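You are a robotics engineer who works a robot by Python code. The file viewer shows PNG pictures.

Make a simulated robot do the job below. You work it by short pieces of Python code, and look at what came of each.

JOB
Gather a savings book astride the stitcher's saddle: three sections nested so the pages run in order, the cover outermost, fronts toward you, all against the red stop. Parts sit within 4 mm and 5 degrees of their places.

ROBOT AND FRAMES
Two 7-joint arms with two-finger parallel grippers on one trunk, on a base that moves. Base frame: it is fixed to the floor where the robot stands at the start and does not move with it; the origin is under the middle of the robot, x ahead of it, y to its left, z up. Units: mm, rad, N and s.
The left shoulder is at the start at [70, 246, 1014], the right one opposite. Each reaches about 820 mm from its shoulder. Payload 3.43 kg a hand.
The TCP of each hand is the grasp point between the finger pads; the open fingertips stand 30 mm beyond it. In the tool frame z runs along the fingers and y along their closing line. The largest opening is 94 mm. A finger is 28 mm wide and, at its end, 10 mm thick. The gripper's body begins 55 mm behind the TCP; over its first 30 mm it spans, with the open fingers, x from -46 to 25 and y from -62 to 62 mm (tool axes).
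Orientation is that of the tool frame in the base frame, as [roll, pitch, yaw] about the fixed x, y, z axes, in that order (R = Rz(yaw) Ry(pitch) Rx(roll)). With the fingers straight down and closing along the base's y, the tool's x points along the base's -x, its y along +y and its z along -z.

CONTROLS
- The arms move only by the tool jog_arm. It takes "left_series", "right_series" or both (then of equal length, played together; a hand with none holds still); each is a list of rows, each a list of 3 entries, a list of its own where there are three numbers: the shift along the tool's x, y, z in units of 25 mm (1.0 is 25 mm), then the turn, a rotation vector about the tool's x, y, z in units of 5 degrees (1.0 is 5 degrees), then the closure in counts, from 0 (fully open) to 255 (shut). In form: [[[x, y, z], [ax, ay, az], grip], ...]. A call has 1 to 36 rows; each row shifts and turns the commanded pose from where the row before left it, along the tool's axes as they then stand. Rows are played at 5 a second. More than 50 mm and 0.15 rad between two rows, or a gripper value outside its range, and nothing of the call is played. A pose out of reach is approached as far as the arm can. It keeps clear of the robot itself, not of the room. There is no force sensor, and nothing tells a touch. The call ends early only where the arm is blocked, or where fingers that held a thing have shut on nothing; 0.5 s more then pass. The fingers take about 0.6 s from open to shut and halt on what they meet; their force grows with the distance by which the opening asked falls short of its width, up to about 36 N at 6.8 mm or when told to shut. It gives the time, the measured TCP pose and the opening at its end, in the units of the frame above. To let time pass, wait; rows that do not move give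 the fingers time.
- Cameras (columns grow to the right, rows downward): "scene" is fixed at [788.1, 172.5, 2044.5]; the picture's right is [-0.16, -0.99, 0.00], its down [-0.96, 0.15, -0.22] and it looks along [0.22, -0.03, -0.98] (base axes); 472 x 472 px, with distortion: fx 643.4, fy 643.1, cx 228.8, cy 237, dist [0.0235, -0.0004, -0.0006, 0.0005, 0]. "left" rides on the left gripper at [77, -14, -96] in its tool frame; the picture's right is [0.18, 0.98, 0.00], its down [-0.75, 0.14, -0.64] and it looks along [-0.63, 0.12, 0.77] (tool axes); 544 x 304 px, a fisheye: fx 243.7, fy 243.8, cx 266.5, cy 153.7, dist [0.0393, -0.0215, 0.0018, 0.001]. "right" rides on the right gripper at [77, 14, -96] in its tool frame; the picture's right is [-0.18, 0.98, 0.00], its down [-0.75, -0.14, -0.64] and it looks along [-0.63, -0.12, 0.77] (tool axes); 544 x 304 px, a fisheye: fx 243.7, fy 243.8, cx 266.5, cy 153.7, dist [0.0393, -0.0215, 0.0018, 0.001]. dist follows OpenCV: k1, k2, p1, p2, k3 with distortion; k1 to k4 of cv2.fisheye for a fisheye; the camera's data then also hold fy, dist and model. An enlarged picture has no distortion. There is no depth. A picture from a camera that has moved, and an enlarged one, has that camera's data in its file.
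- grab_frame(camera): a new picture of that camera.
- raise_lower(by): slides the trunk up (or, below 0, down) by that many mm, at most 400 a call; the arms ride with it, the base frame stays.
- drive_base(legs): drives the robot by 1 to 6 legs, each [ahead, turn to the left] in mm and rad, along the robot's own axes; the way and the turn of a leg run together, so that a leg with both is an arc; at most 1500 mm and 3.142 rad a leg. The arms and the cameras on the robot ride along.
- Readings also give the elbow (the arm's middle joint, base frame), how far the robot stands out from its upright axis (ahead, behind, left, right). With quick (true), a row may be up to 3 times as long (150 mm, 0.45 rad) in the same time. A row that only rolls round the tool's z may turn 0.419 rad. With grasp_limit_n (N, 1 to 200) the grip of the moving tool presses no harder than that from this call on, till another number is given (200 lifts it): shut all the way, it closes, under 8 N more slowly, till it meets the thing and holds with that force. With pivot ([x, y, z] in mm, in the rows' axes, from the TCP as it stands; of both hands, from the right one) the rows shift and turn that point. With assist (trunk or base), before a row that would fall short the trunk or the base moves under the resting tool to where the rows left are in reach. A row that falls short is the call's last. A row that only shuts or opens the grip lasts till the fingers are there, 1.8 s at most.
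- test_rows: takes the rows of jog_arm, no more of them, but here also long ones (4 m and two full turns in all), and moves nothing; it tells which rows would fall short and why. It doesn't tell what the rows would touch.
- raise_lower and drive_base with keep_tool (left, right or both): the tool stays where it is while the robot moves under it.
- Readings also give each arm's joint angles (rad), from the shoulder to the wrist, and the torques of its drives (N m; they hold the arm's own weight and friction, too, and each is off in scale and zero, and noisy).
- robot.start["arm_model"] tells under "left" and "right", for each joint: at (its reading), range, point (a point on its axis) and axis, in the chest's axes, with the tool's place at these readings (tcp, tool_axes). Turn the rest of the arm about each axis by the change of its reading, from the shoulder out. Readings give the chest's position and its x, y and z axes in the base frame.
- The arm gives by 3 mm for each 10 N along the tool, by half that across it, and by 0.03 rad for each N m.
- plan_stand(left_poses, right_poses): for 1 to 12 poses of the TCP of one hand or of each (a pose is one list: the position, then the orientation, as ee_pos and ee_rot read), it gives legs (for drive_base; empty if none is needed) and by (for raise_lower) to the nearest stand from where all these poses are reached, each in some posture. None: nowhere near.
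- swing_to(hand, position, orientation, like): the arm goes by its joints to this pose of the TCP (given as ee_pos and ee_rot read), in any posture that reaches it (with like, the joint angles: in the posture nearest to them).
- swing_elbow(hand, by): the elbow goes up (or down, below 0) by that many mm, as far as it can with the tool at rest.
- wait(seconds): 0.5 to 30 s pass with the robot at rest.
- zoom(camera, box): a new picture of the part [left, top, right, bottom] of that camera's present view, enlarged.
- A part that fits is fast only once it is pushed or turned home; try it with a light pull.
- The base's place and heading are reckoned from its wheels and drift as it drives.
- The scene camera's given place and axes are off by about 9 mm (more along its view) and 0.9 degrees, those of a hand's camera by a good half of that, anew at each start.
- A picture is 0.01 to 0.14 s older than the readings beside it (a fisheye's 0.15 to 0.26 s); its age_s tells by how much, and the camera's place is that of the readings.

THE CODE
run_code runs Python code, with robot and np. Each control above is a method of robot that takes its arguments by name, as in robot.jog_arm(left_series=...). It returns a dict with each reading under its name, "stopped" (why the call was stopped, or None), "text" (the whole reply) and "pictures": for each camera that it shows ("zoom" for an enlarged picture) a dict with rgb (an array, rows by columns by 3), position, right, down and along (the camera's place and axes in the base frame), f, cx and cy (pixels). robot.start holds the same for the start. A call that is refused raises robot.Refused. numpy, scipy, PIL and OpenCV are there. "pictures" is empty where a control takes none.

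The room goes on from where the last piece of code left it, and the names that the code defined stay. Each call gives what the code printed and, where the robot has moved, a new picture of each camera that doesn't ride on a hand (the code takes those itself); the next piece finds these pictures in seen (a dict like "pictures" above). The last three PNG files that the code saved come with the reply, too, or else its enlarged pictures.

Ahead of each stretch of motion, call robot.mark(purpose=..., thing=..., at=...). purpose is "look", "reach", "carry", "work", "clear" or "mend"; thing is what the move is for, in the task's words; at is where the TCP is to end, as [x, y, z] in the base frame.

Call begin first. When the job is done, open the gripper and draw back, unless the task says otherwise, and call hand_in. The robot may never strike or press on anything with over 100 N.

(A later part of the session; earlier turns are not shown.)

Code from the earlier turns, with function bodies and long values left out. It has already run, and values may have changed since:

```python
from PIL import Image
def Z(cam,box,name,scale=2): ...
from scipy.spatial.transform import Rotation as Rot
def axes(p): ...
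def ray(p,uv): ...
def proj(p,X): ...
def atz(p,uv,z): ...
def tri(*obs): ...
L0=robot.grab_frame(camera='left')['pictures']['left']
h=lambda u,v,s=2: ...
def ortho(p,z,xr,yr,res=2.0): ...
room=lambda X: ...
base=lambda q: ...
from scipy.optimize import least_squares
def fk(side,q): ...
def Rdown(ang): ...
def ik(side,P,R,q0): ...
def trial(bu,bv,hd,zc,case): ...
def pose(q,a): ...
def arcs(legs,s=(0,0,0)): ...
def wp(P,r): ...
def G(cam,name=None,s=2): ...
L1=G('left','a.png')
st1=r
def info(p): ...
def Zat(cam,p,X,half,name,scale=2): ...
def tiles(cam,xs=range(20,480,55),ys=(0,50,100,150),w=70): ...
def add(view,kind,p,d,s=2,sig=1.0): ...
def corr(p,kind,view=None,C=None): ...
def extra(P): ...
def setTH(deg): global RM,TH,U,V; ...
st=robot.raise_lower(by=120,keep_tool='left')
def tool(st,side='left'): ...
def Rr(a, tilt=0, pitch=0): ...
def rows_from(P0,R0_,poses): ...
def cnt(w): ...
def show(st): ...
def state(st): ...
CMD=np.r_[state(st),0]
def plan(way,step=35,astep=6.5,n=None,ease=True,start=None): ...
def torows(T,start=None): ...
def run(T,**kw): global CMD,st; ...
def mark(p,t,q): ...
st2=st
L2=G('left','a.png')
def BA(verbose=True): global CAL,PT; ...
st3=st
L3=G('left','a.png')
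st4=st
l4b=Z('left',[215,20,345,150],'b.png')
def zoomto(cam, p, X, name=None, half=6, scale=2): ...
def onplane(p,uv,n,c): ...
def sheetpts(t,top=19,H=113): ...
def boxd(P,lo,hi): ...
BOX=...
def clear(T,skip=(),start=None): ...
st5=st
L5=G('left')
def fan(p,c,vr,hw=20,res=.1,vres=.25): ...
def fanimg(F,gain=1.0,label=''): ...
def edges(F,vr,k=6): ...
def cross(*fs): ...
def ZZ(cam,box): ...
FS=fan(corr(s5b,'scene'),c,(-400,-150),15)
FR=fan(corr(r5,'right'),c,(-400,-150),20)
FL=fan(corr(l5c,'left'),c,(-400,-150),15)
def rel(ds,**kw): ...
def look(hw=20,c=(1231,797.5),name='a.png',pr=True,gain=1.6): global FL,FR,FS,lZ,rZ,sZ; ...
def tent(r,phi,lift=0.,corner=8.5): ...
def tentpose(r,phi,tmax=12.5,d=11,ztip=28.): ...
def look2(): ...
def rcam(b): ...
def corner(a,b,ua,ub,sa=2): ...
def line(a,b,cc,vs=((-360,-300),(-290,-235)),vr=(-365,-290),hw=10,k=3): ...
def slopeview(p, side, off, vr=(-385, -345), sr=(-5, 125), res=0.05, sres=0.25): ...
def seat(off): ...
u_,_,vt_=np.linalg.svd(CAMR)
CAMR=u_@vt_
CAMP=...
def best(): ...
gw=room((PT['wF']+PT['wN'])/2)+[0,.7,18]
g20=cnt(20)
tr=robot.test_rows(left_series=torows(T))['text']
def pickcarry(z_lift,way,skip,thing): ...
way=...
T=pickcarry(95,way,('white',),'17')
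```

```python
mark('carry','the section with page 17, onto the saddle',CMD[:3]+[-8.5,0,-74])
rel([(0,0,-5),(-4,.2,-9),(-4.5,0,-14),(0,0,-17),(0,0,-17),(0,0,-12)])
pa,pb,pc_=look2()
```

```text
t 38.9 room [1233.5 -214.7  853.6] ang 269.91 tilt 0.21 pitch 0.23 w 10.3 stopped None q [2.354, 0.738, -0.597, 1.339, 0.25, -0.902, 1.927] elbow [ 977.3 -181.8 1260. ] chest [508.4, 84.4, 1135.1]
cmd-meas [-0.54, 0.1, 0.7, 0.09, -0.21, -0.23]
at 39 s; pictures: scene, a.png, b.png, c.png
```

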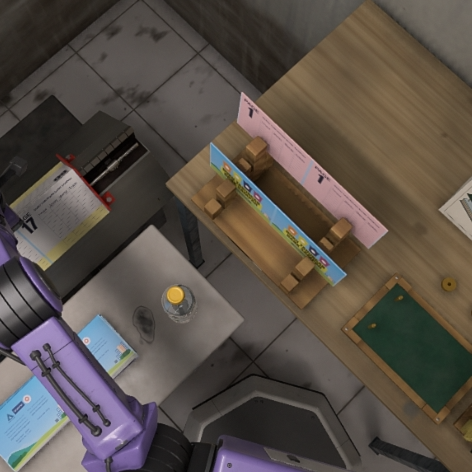

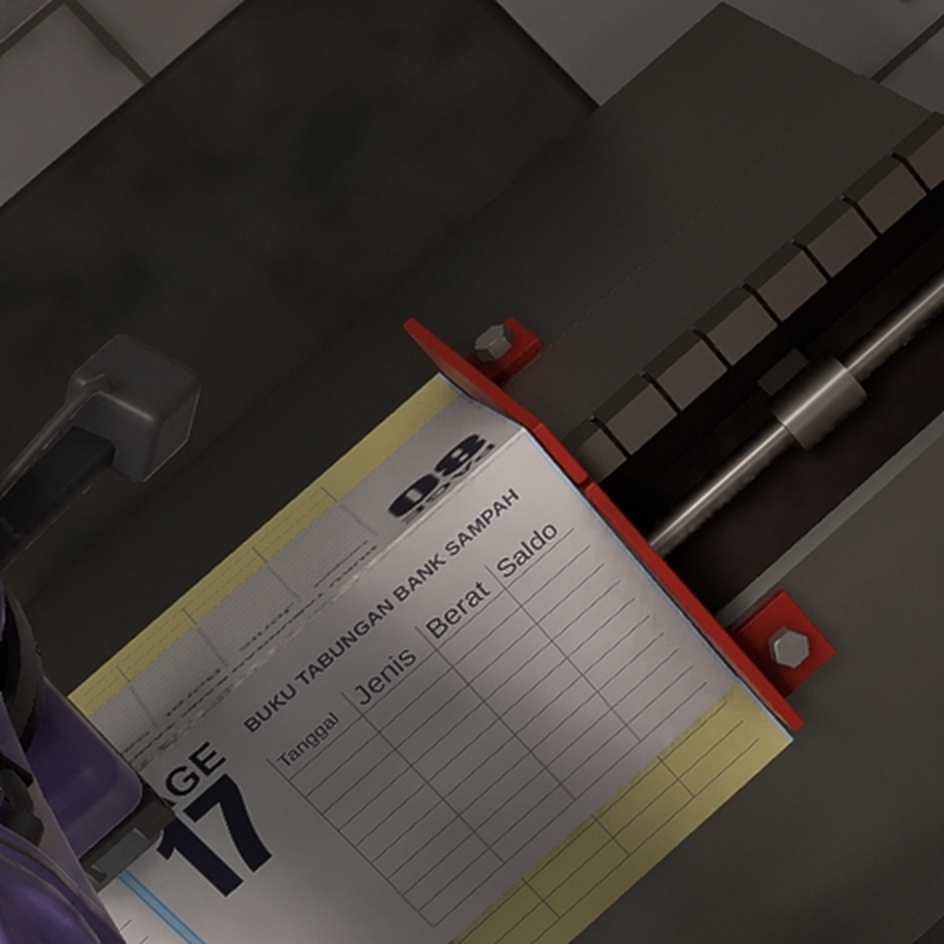

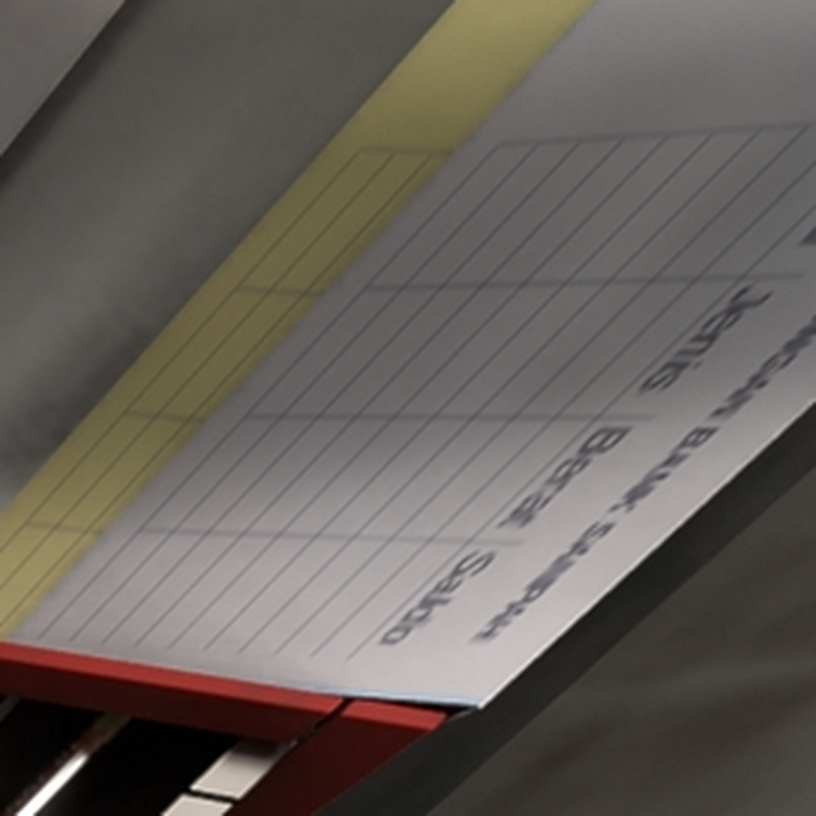

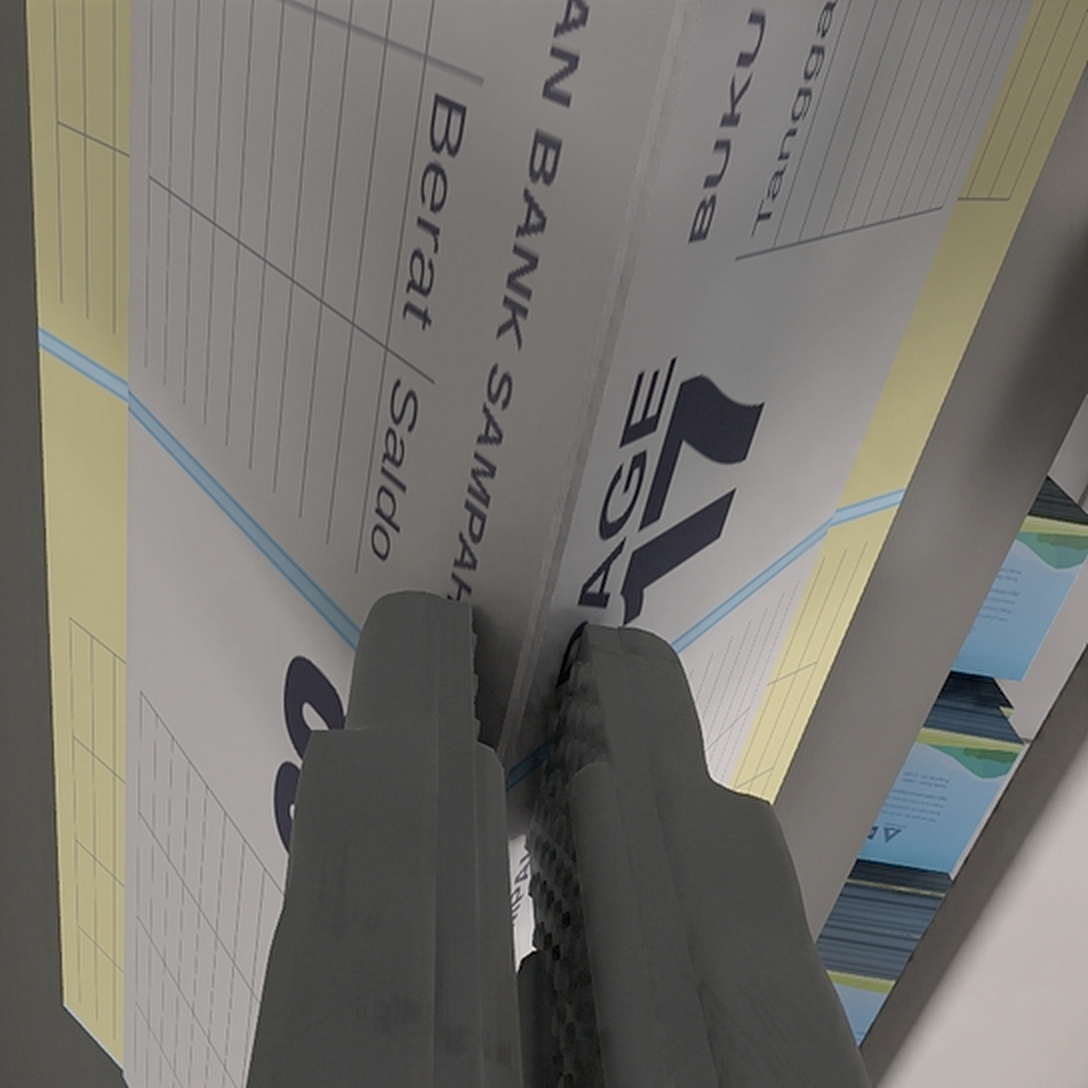

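```python
mark('clear','the section with page 17',CMD[:3]+[0,0,15])
rel([(0,0,0,0,0,0,g20),(0,0,5),(0,0,10)])
sw=seat(2.0)
c_=ZZ('left',[170,0,390,200]); Image.fromarray((255*(c_['rgb']/255.)**.65).astype(np.uint8)).resize((1088,1088),Image.LANCZOS).save('c.png')
```

```text
t 40.2 room [1232.6 -215.9  869.5] ang 269.97 tilt -0.03 pitch -0.17 w 20.5 stopped None q [2.389, 0.716, -0.621, 1.346, 0.26, -0.944, 1.943] elbow [ 972.  -185.5 1270.4] chest [508.4, 84.4, 1135.1]
cmd-meas [0.38, 1.29, -0.2, 0.03, 0.03, 0.17]
at 40 s; pictures: scene, a.png, b.png, c.png
```

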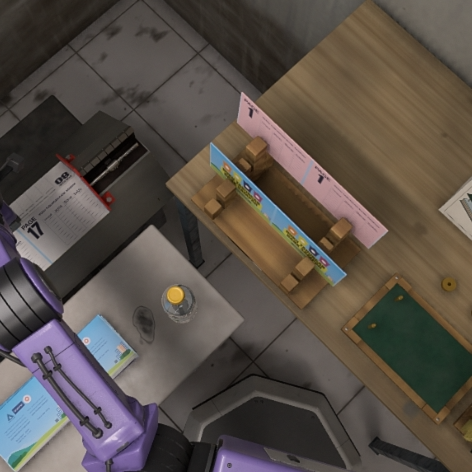

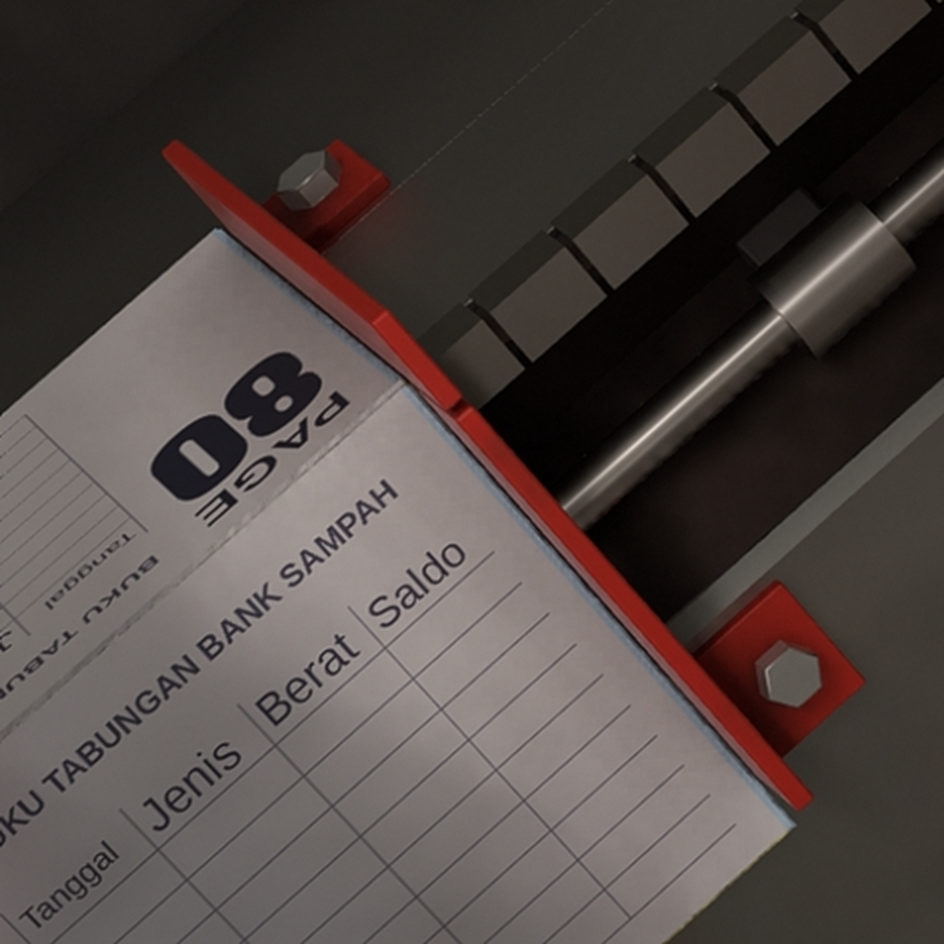

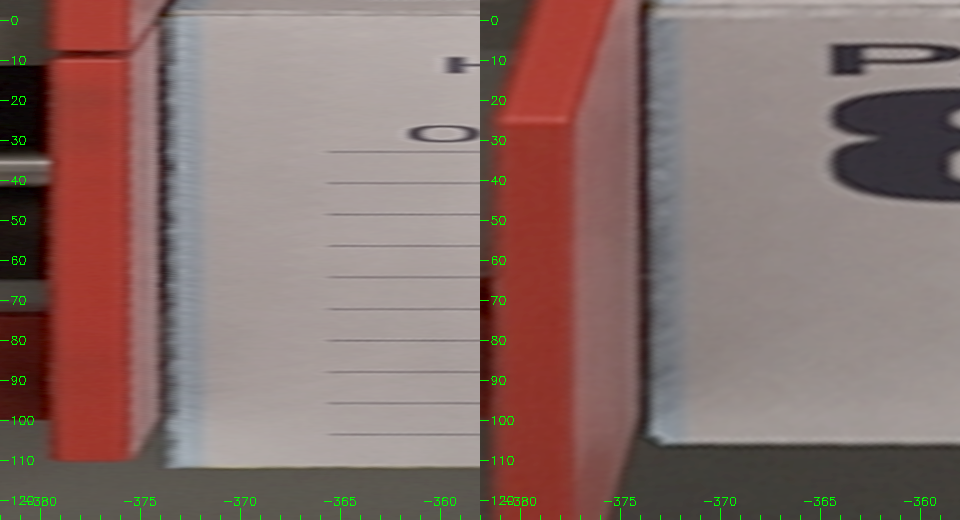

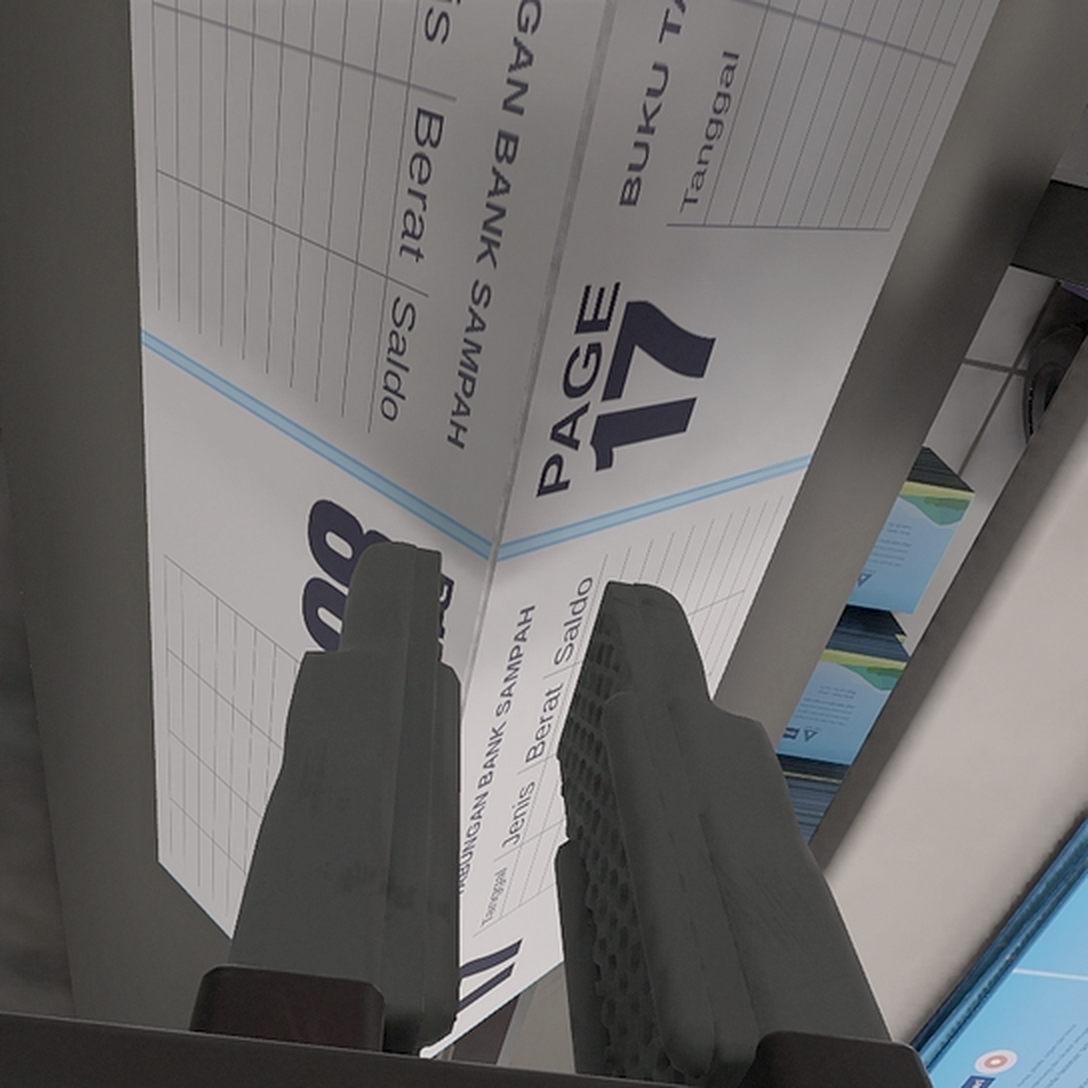

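```python
gp=room((PT['pF']+PT['pN'])/2)+[0,3.3,17.3]; print(gp)
T=plan([[1228,-235,940,265,0,0,g20],[1195,-320,1040,244,0,0,g20],[1085,-475,1130,211,0,0,g20],[945,-595,1160,187,0,0,g20],[gp[0],gp[1],1146,180,0,0,g20]],step=42)
T=np.vstack([T[:-1],[[gp[0],gp[1],z,180,0,0,g20] for z in (1140,1124,1113,gp[2])]]); print(T[-8:])
tr=robot.test_rows(left_series=torows(T))['text']; print(tr); assert 'every row' in tr
mark('reach','the section with page 1 in the rack',gp)
run(T); print(best()-CMD[:6])
l8=Z('left',[215,20,345,150],'a.png')
```

```text
[ 874.7 -634.  1108.3]
[[ 979.7 -570.4 1157.7  191.7    0.     0.   200.7]
 [ 947.2 -593.5 1160.   187.3    0.     0.   200.7]
 [ 913.7 -614.  1156.4  183.5    0.     0.   200.7]
 [ 887.3 -627.9 1149.7  181.1    0.     0.   200.7]
 [ 874.7 -634.  1140.   180.     0.     0.   200.7]
 [ 874.7 -634.  1124.   180.     0.     0.   200.7]
 [ 874.7 -634.  1113.   180.     0.     0.   200.7]
 [ 874.7 -634.  1108.3  180.     0.     0.   200.7]]
every row is in reach
t 45.1 room [ 874.1 -635.2 1108.9] ang 180.13 tilt 0.15 pitch -0.23 w 20.5 stopped None q [2.587, -0.099, 0.206, 1.293, 0.417, -1.522, 1.719] elbow [ 775.7 -319.1 1363.6] chest [507.9, 84.1, 1134.8]
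cmd-meas [0.64, 1.23, -0.62, -0.13, -0.15, 0.23]
readings [874.07, -635.25, 1108.9, 180.13, 0.15, -0.23] [873.32, -634.59, 1108.88, 180.07, 0.21, -0.24]
[-1.  -0.9  0.6  0.1  0.2 -0.2]
at 45 s; pictures: scene, a.png
```

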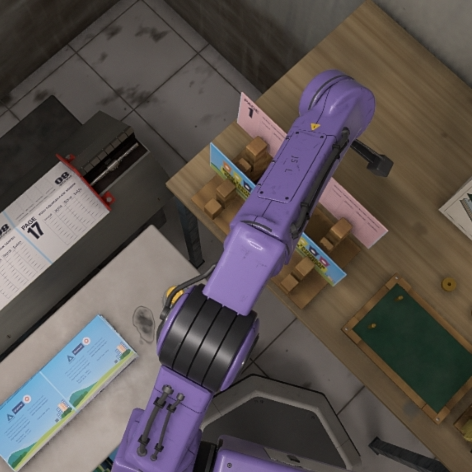

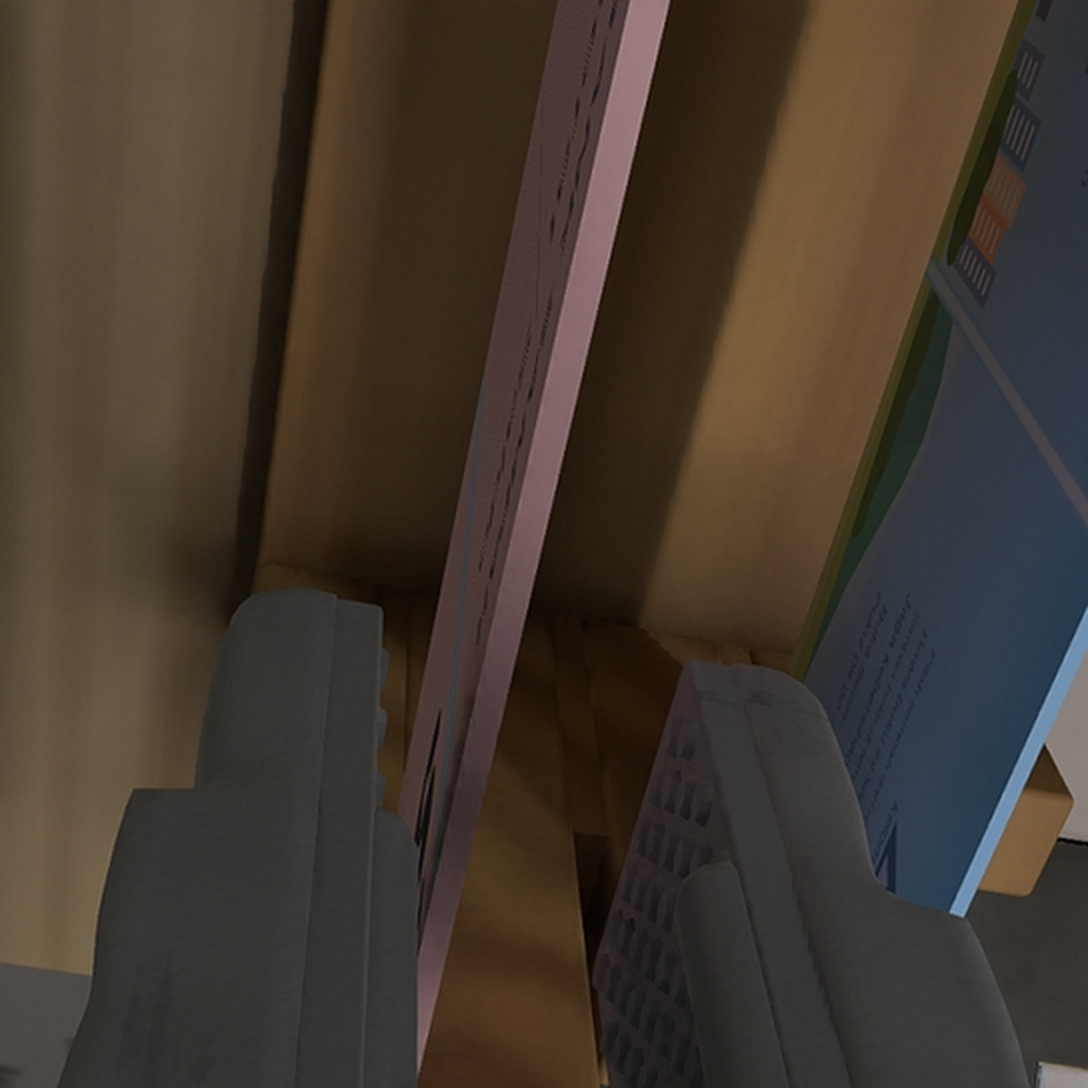

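```python
BOX['posts']=([770,-630,850],[980,-598,1020]); BOX['rear']=([770,-662,850],[980,-636,1060])
way=[[CMD[0]+2,-630,1172,180,0,0,255],[925,-570,1185,184,0,0,255],[1075,-455,1165,207,0,0,255],[1183,-300,1075,245,0,0,255],[1219,-209,988,267,0,.1,255],[1226.5,-208,937,270.12,0,.15,255]]
T=pickcarry(70,way,('white','pink'),'1'); print(T[:8])
mark('reach','the section with page 1 in the rack',CMD)
run(T[:1],grasp_limit_n=6); assert 0.8<st['left_width']<3
mark('carry','the section with page 1, to the saddle',[1232,-214,856])
run(T[1:]); print(best()-CMD[:6])
look()
print('links',edges(FR,(-386,-381),3))
```

```text
24 {'cover': 33, 'bottle': 164, 'stop': 6, 'posts': 2, 'rear': 4}
every row is in reach
[[ 874.7 -634.  1108.3  180.     0.     0.   255. ]
 [ 874.7 -634.  1120.3  180.     0.     0.   255. ]
 [ 874.7 -633.7 1145.9  180.     0.     0.   255. ]
 [ 878.3 -627.4 1174.4  180.1    0.     0.   255. ]
 [ 897.5 -601.9 1182.1  181.5    0.     0.   255. ]
 [ 923.7 -571.4 1185.   183.9    0.     0.   255. ]
 [ 948.8 -548.9 1184.2  186.6    0.     0.   255. ]
 [ 976.9 -528.3 1181.9  190.2    0.     0.   255. ]]
t 46.6 room [ 874.1 -635.2 1108.8] ang 179.90 tilt -0.03 pitch -0.17 w 1.0 stopped None q [2.583, -0.099, 0.206, 1.29, 0.419, -1.529, 1.723] elbow [ 778.6 -319.2 1361.7] chest [507.8, 84.2, 1134.8]
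cmd-meas [0.58, 1.14, -0.52, 0.1, 0.03, 0.17]
t 51.8 room [1226.6 -208.9  939.2] ang 270.03 tilt 0.26 pitch 0.29 w 1.0 stopped None q [2.608, 0.649, -0.716, 1.424, 0.213, -1.051, 2.012] elbow [ 946.9 -164.4 1310.1] chest [508.0, 84.3, 1134.8]
cmd-meas [-0.11, 0.87, -2.2, 0.09, -0.26, -0.14]
readings [1226.61, -208.87, 939.2, 270.03, 0.26, 0.29] [1225.42, -208.79, 937.51, 269.94, 0.27, 0.17]
[-0.5 -0.8  1.4 -0.1  0.3  0.1]
S (-365, -300) [(19.4, 3.4), (-2.08, 8.4), (-8.78, 10.4), (-10.4, 3.4), (-12.54, 9.5)]
S (-260, -215) [(-5.63, 6.8), (-6.91, 7.8), (-13.46, 6.8), (-16.06, 7.9), (-18.86, 7.1)]
R (-352, -325) [(12.82, 2.2), (6.21, 12.3), (4.94, 13.1), (-6.39, 6.6), (-10.41, 5.9)]
R (-325, -290) [(18.71, 2.1), (6.04, 9.0), (4.86, 8.6), (-6.52, 4.9), (-10.42, 4.8)]
L (-255, -220) [(23.76, 7.3), (23.31, 7.2), (1.19, 8.2), (-4.59, 15.8), (-22.6, 6.1), (-26.89, 7.1)]
L (-210, -180) [(14.43, 16.9), (9.92, 13.5), (9.02, 14.4), (6.47, 13.4), (-4.48, 31.8), (-26.78, 36.0)]
Lcam [ 11.6 230.8]
links [(2.97, 21.1), (-8.13, 3.4), (-9.68, 20.6)]
at 52 s; pictures: scene, a.png
```

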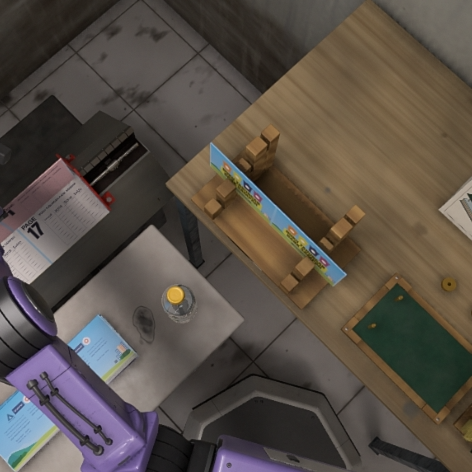

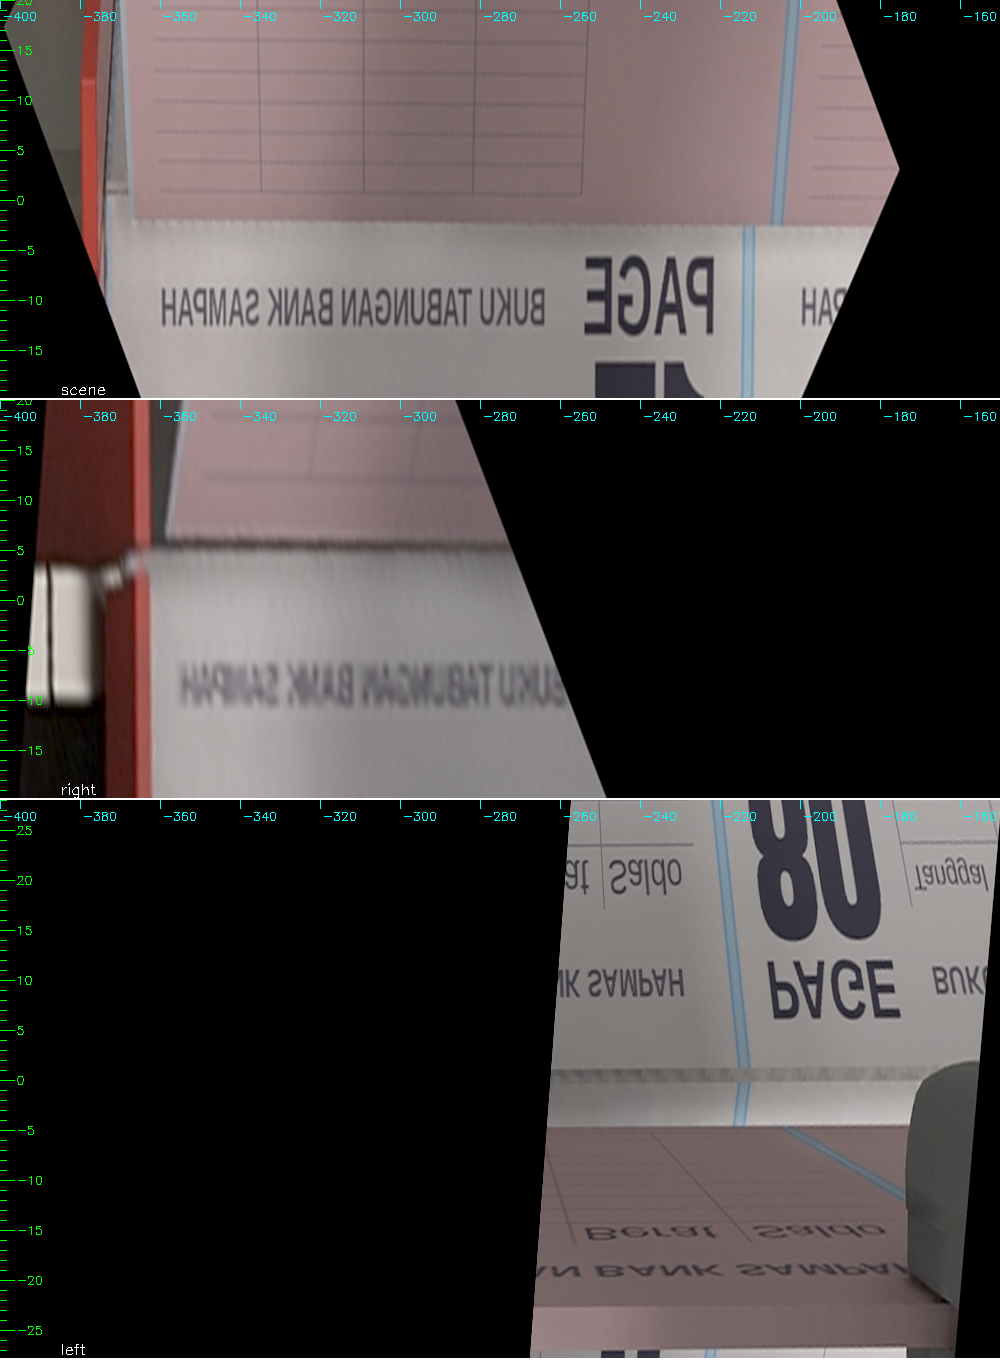

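```python
from scipy.ndimage import gaussian_filter1d as gf
def track(F,s0,vr,w=.7,step=8):
    out=[]
    for v in np.arange(vr[0],vr[1]-step+.1,step):
        m=(F['v']>=v)&(F['v']<v+step); pr=F['im'][:,m].astype(float).mean(1); g=np.linalg.norm(gf(pr,2,axis=0,order=1),axis=1)
        k=np.where(abs(F['s']-s0)<w)[0]; i=k[np.argmax(g[k])]; den=(g[i-1]-2*g[i]+g[i+1]); dx=np.clip(.5*(g[i-1]-g[i+1])/den,-1,1) if den<0 else 0
        out.append((v+step/2,F['s'][i]+dx*(F['s'][1]-F['s'][0])))
    out=np.array(out); s=least_squares(lambda p:p[0]+p[1]*(out[:,0]+330)-out[:,1],[s0,0],loss='soft_l1',f_scale=.05)
    return round(float(s.x[0]),2),round(float(s.x[1]),4),round(float(np.median(abs(s.fun))),3)
print('S edge',track(FS,-2.3,(-362,-190)))
print('R edge',track(FR,6.2,(-354,-280),w=.45),'crest',track(FR,4.85,(-354,-280),w=.45))
print('L edge',track(FL,-4.55,(-260,-176)),'crest',track(FL,1.25,(-260,-176),w=.4),'spine',track(FL,-26.8,(-260,-180)))
lw=ZZ('left',[400,110,544,220]); FW=fan(corr(lw,'left'),(1231,797.5),(-400,-150),15); print('W edge',track(FW,-4.7,(-360,-200),w=1))
Image.fromarray(fanimg(FW,1.4)).save('a.png')
F=fan(corr(ZZ('scene',[0,140,100,240]),'scene'),(1226,920),(-400,-150),8); print(edges(F,(-360,-300),3)); print('S spine',[track(F,e[0],(-362,-240)) for e in edges(F,(-360,-300),2)],F['n'].round(3).tolist())
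```

```text
S edge (-2.09, -0.0041, 0.018)
R edge (6.16, -0.0054, 0.008) crest (4.92, -0.0032, 0.01)
L edge (-4.83, 0.0026, 0.002) crest (0.88, 0.0034, 0.003) spine (-27.29, 0.0038, 0.003)
W edge (-4.56, 0.0041, 0.017)
[(0.9, 42.3), (-1.08, 16.5), (-6.67, 8.0)]
S spine [(0.9, -0.0046, 0.004), (-1.08, -0.004, 0.005)] [0.917, 0.399]
at 52 s; pictures: a.png
```

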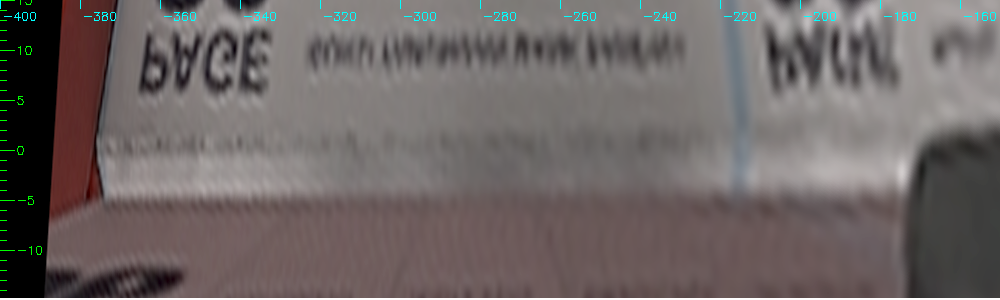

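```python
mark('work','open the section with page 1 on the saddle ridge',CMD[:3]+[14,-6,-9])
rel([(0,-4.2,-6,-.05,0,-.2),(0,-1.9,-3,-.03,0,-.07)]); print(best()-CMD[:6])
look(); print('links',edges(FR,(-386,-381),3))
```

```text
t 52.5 room [1227.2 -214.2  929.8] ang 269.91 tilt 0.26 pitch 0.29 w 1.0 stopped None q [2.574, 0.658, -0.695, 1.414, 0.213, -1.037, 2.014] elbow [ 952.1 -169.7 1305.7] chest [508.3, 84.4, 1134.8]
cmd-meas [-0.74, 0.12, -1.8, 0.13, -0.26, -0.41]
readings [1227.24, -214.22, 929.8, 269.91, 0.26, 0.29] [1228.87, -213.17, 929.29, 269.97, 0.2, 0.2]
[ 1.6  0.4  1.5 -0.1  0.2  0.4]
S (-365, -300) [(19.53, 3.5), (18.98, 3.4), (-4.84, 7.4), (-8.79, 8.4), (-12.53, 8.7)]
S (-260, -215) [(-5.05, 9.2), (-5.67, 7.7), (-13.46, 7.4), (-16.06, 8.5), (-18.88, 7.0)]
R (-352, -325) [(19.21, 2.3), (13.06, 2.3), (0.54, 4.1), (-6.12, 6.2), (-10.2, 5.8)]
R (-325, -290) [(18.96, 2.1), (12.81, 2.1), (0.22, 2.0), (-6.28, 4.0), (-10.16, 4.7)]
L (-255, -220) [(26.91, 7.9), (4.36, 17.8), (3.69, 10.6), (2.92, 8.9), (-22.16, 10.7), (-24.96, 7.9)]
L (-210, -180) [(17.51, 18.1), (13.03, 14.0), (12.12, 15.7), (9.49, 16.5), (4.45, 17.2), (-22.07, 36.7)]
Lcam [ 15.2 222.6]
links [(3.17, 20.8), (-7.96, 3.4), (-9.41, 22.1)]
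at 52 s; pictures: scene, a.png
```

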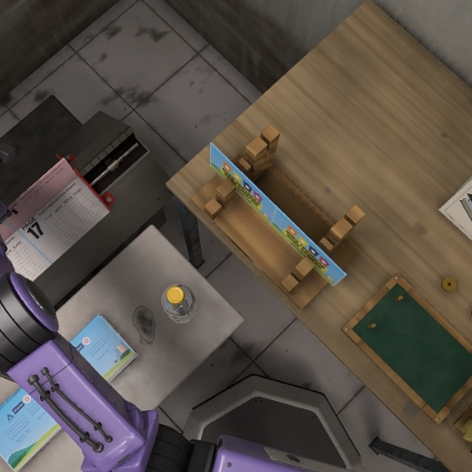

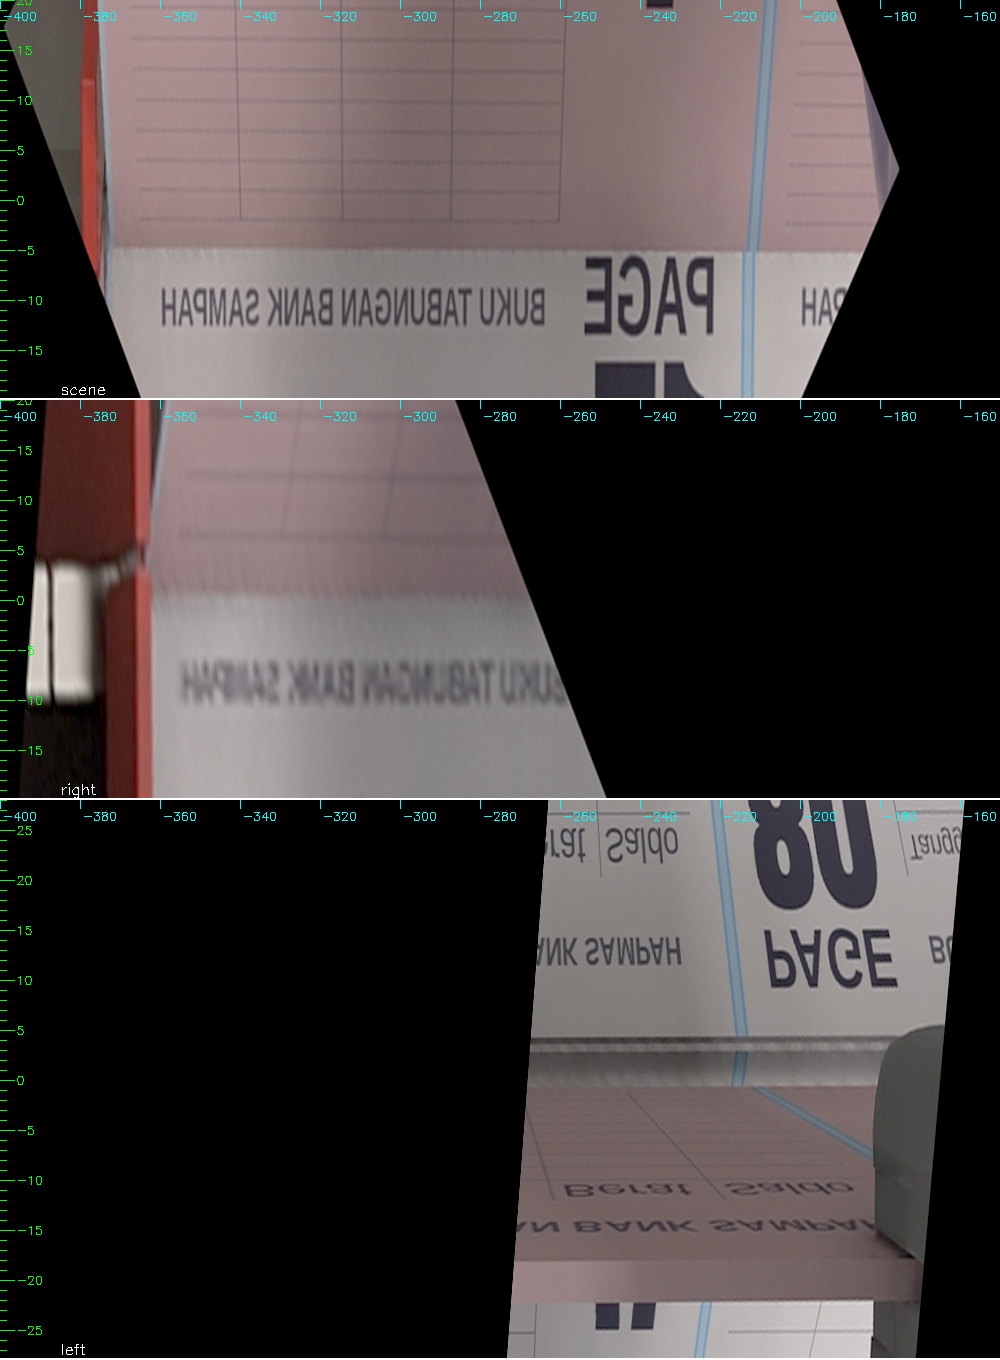

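```python
def slopes(sS,sR,sL,sC):
    a=track(FS,sS,(-362,-262),w=.9); b=track(FR,sR,(-350,-286),w=.8); c=track(FL,sL,(-262,-184),w=.9); d=track(FL,sC,(-262,-184),w=.4); print('S',a,'R',b,'L',c,'crest',d)
slopes(-4.85,13.0,-.6,4.4)
rel([(0,-.3,-1.2,0,0,-.5)]); print(best()-CMD[:6])
look(); print('links',edges(FR,(-386,-381),3))
```

```text
S (-4.85, -0.0023, 0.006) R (13.0, -0.008, 0.009) L (1.89, -0.0194, 0.155) crest (4.17, 0.0021, 0.0)
t 53.0 room [1228.9 -214.   928.7] ang 269.91 tilt 0.09 pitch -0.34 w 1.0 stopped None q [2.562, 0.653, -0.689, 1.41, 0.213, -1.038, 2.021] elbow [ 951.6 -170.8 1306.4] chest [508.2, 84.2, 1134.8]
cmd-meas [-2.35, -0.43, -1.9, 0.13, -0.09, -0.28]
readings [1228.85, -213.97, 928.7, 269.91, 0.09, -0.34] [1227.52, -214.27, 926.83, 269.96, 0.08, -0.4]
[ 1.7  0.3  1.  -0.1  0.1  0.2]
S (-365, -300) [(18.49, 3.5), (12.29, 3.3), (-5.89, 8.3), (-8.78, 7.4), (-12.5, 8.0)]
S (-260, -215) [(-6.91, 6.5), (-12.08, 3.6), (-13.42, 8.0), (-16.05, 9.0), (-18.87, 7.4)]
R (-352, -325) [(16.82, 2.4), (10.72, 2.4), (-1.74, 4.1), (-6.11, 5.8), (-10.22, 5.8)]
R (-325, -290) [(16.81, 2.0), (10.66, 1.9), (-1.8, 2.5), (-6.28, 3.9), (-10.13, 4.7)]
L (-255, -220) [(2.51, 16.4), (1.84, 9.3), (1.07, 9.4), (-2.02, 9.3), (-23.31, 11.0), (-26.71, 7.7)]
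L (-210, -180) [(15.7, 16.9), (11.22, 12.8), (10.31, 13.6), (7.79, 11.9), (2.62, 16.3), (-23.28, 34.2)]
Lcam [ 14.1 219.4]
links [(3.12, 22.1), (-7.97, 3.5), (-9.41, 22.5)]
at 53 s; pictures: scene, a.png
```

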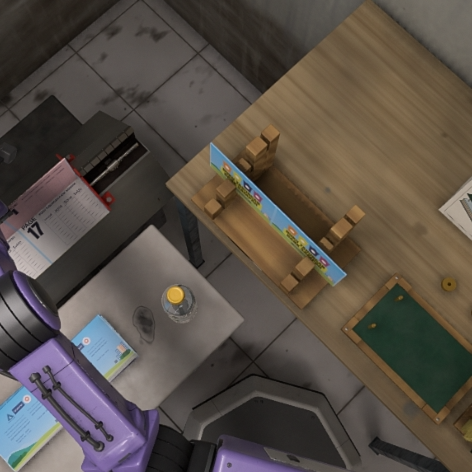

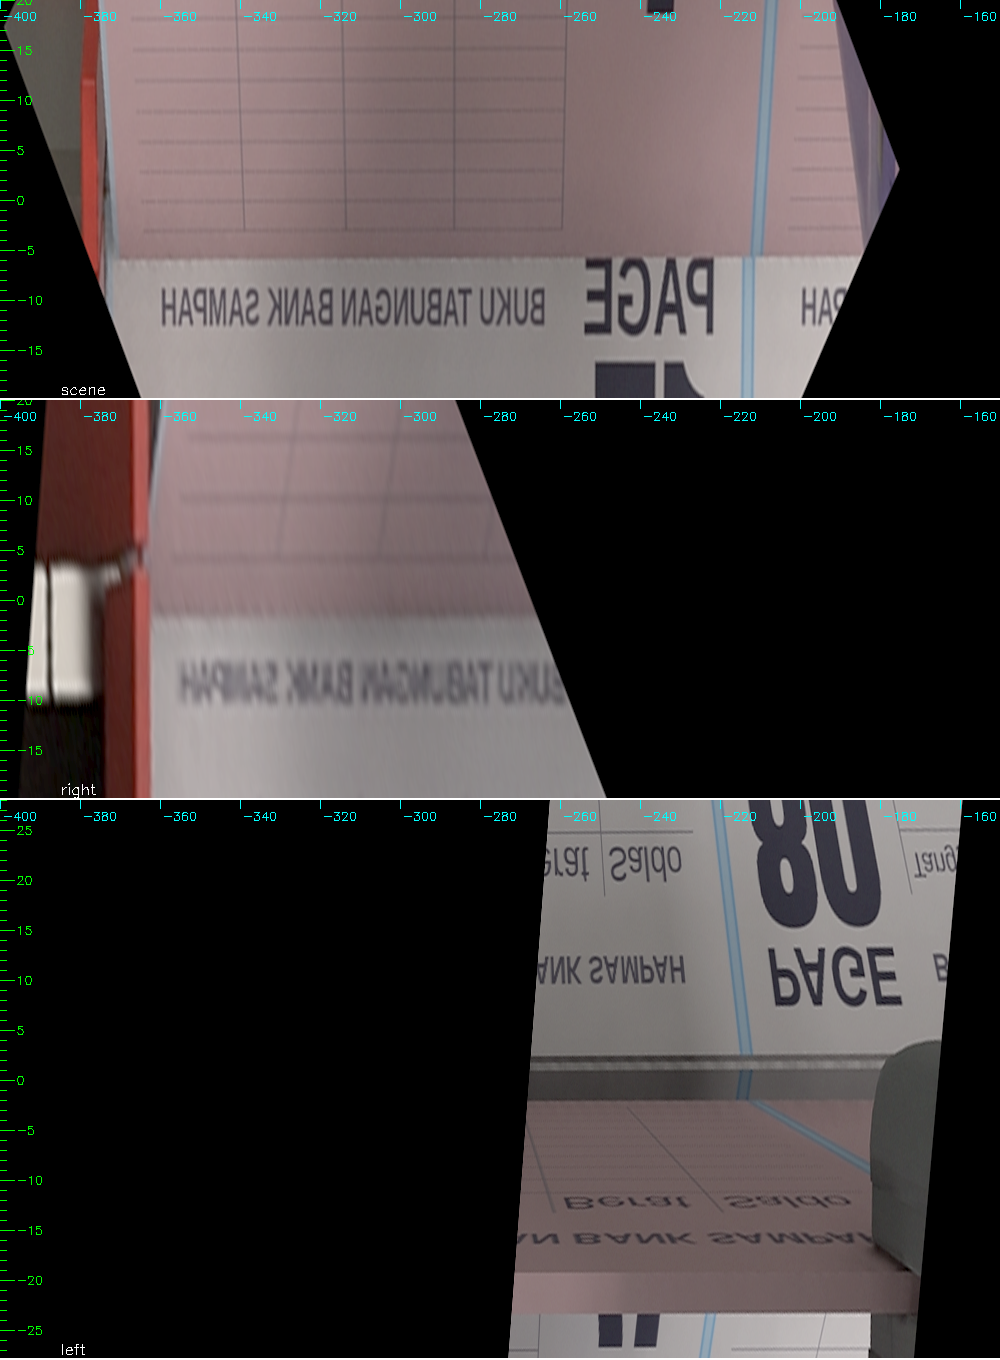

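```python
rel([(3,-1.8,.1),(5.5,0,.1),(5.5,0,0)]); print(best()-CMD[:6])
look(); print('links',edges(FR,(-386,-381),3))
```

```text
t 54.2 room [1242.  -217.3  927.9] ang 269.68 tilt 0.15 pitch -0.57 w 2.0 stopped None q [2.515, 0.679, -0.661, 1.326, 0.227, -1.087, 2.032] elbow [ 961.  -172.7 1295.6] chest [507.9, 84.3, 1134.8]
cmd-meas [-1.5, 1.15, -0.9, 0.36, -0.15, -0.05]
readings [1242.0, -217.35, 927.9, 269.68, 0.15, -0.57] [1241.5, -216.18, 927.83, 269.61, 0.03, -0.61]
[ 1.2 -0.6  0.9 -0.4  0.1  0. ]
S (-365, -300) [(18.36, 4.3), (17.8, 4.5), (-4.89, 8.3), (-8.17, 7.9), (-11.93, 8.5)]
S (-260, -215) [(-4.42, 9.6), (-5.04, 9.5), (-12.85, 8.4), (-15.5, 10.4), (-18.35, 8.0)]
R (-352, -325) [(18.41, 2.8), (11.76, 2.5), (-1.74, 7.3), (-5.56, 6.2), (-9.65, 6.3)]
R (-325, -290) [(18.51, 2.3), (17.47, 2.2), (-1.68, 3.8), (-5.67, 3.9), (-9.58, 5.4)]
L (-255, -220) [(4.43, 16.4), (3.79, 9.8), (2.97, 10.1), (2.04, 13.1), (-9.01, 10.2), (-11.06, 16.3)]
L (-210, -180) [(18.66, 14.8), (12.89, 11.2), (10.01, 12.0), (4.68, 14.3), (-8.48, 31.3), (-14.7, 17.1)]
Lcam [ 27.7 220.1]
links [(3.08, 22.9), (-8.04, 3.5), (-9.48, 22.2)]
at 54 s; pictures: scene, a.png
```

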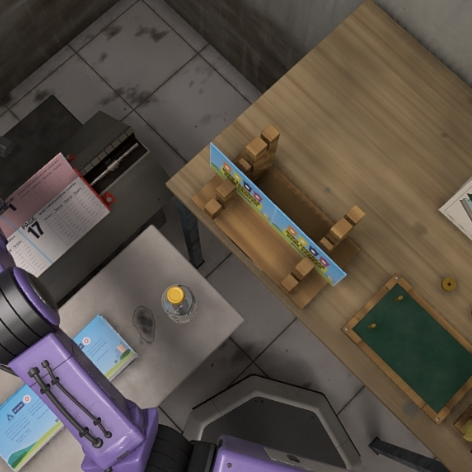

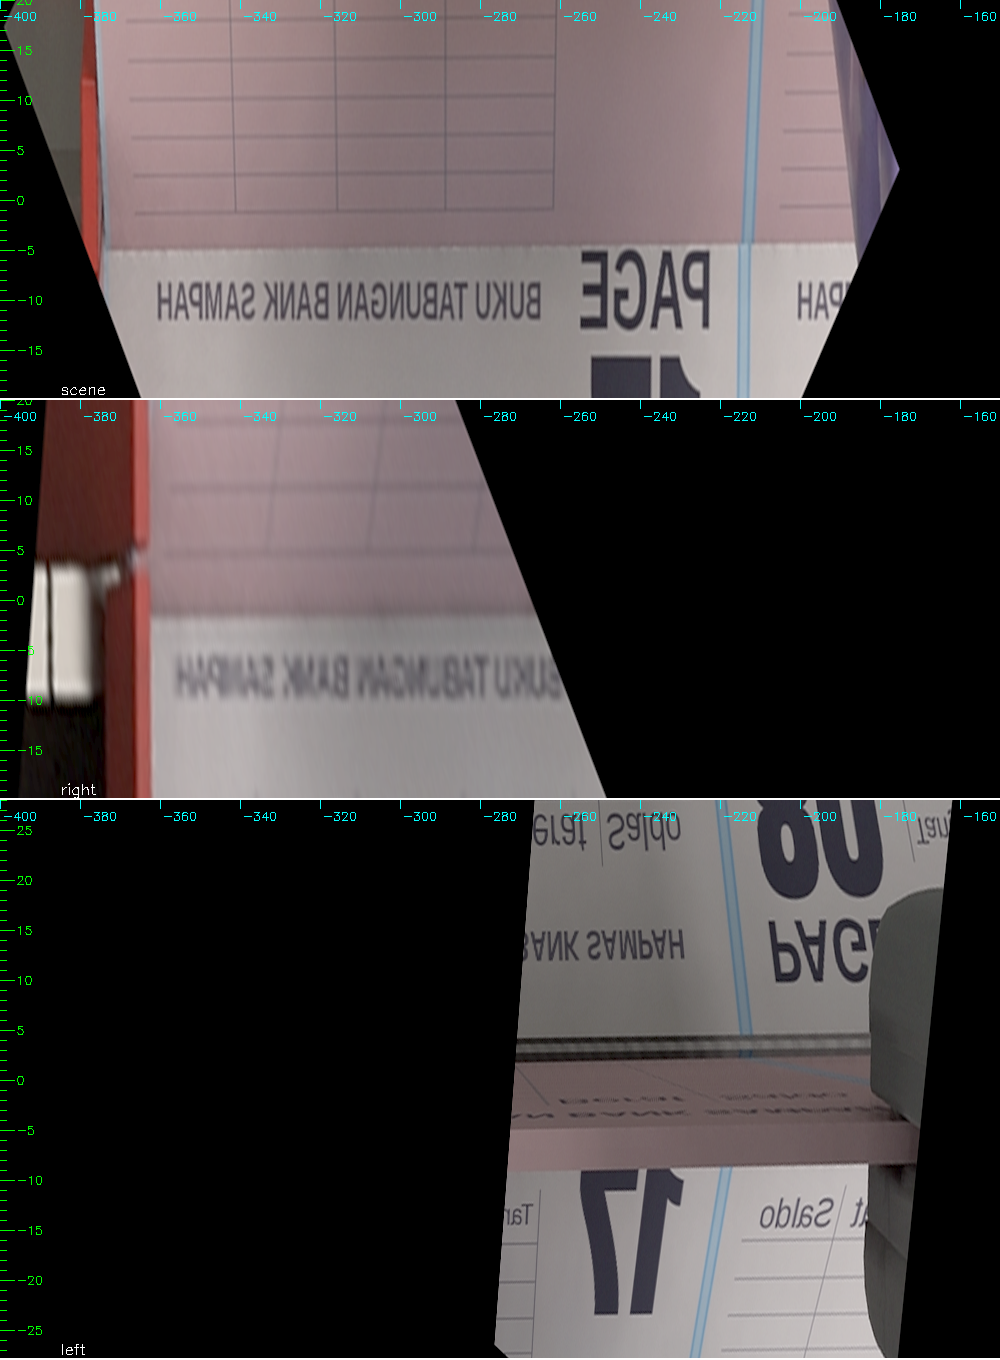

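```python
rel([(0,.3,1.5)]); print(best()-CMD[:6])
look(); print('links',edges(FR,(-386,-381),3))
```

```text
t 54.8 room [1242.1 -217.4  929.4] ang 269.68 tilt 0.15 pitch -0.57 w 1.8 stopped None q [2.52, 0.677, -0.665, 1.333, 0.227, -1.086, 2.03] elbow [ 956.4 -175.9 1294.8] chest [508.0, 84.3, 1134.8]
cmd-meas [-1.58, 1.5, -0.9, 0.36, -0.15, -0.05]
readings [1242.08, -217.4, 929.4, 269.68, 0.15, -0.57] [1239.58, -216.5, 929.21, 269.72, 0.02, -0.6]
[ 0.3 -1.1  0.8 -0.3  0.1  0. ]
S (-365, -300) [(18.88, 4.2), (18.31, 4.1), (-3.97, 7.7), (-8.27, 7.9), (-12.0, 8.3)]
S (-260, -215) [(-3.43, 9.4), (-5.07, 9.2), (-12.91, 8.6), (-15.57, 10.1), (-18.4, 7.1)]
R (-352, -325) [(18.84, 2.7), (12.21, 2.5), (-1.36, 7.1), (-5.46, 6.0), (-9.51, 5.9)]
R (-325, -290) [(18.99, 2.4), (17.96, 2.1), (-1.2, 3.5), (-5.6, 3.9), (-9.54, 5.1)]
L (-255, -220) [(0.96, 18.1), (-0.49, 12.3), (-1.13, 15.7), (-10.8, 19.6), (-11.41, 25.5), (-14.55, 18.0)]
L (-210, -180) [(15.01, 16.2), (6.38, 13.6), (1.03, 15.7), (-0.4, 13.5), (-10.59, 34.5), (-18.41, 19.0)]
Lcam [ 25.9 221.5]
links [(3.22, 21.1), (-7.92, 2.9), (-9.39, 22.1)]
at 55 s; pictures: scene, a.png
```

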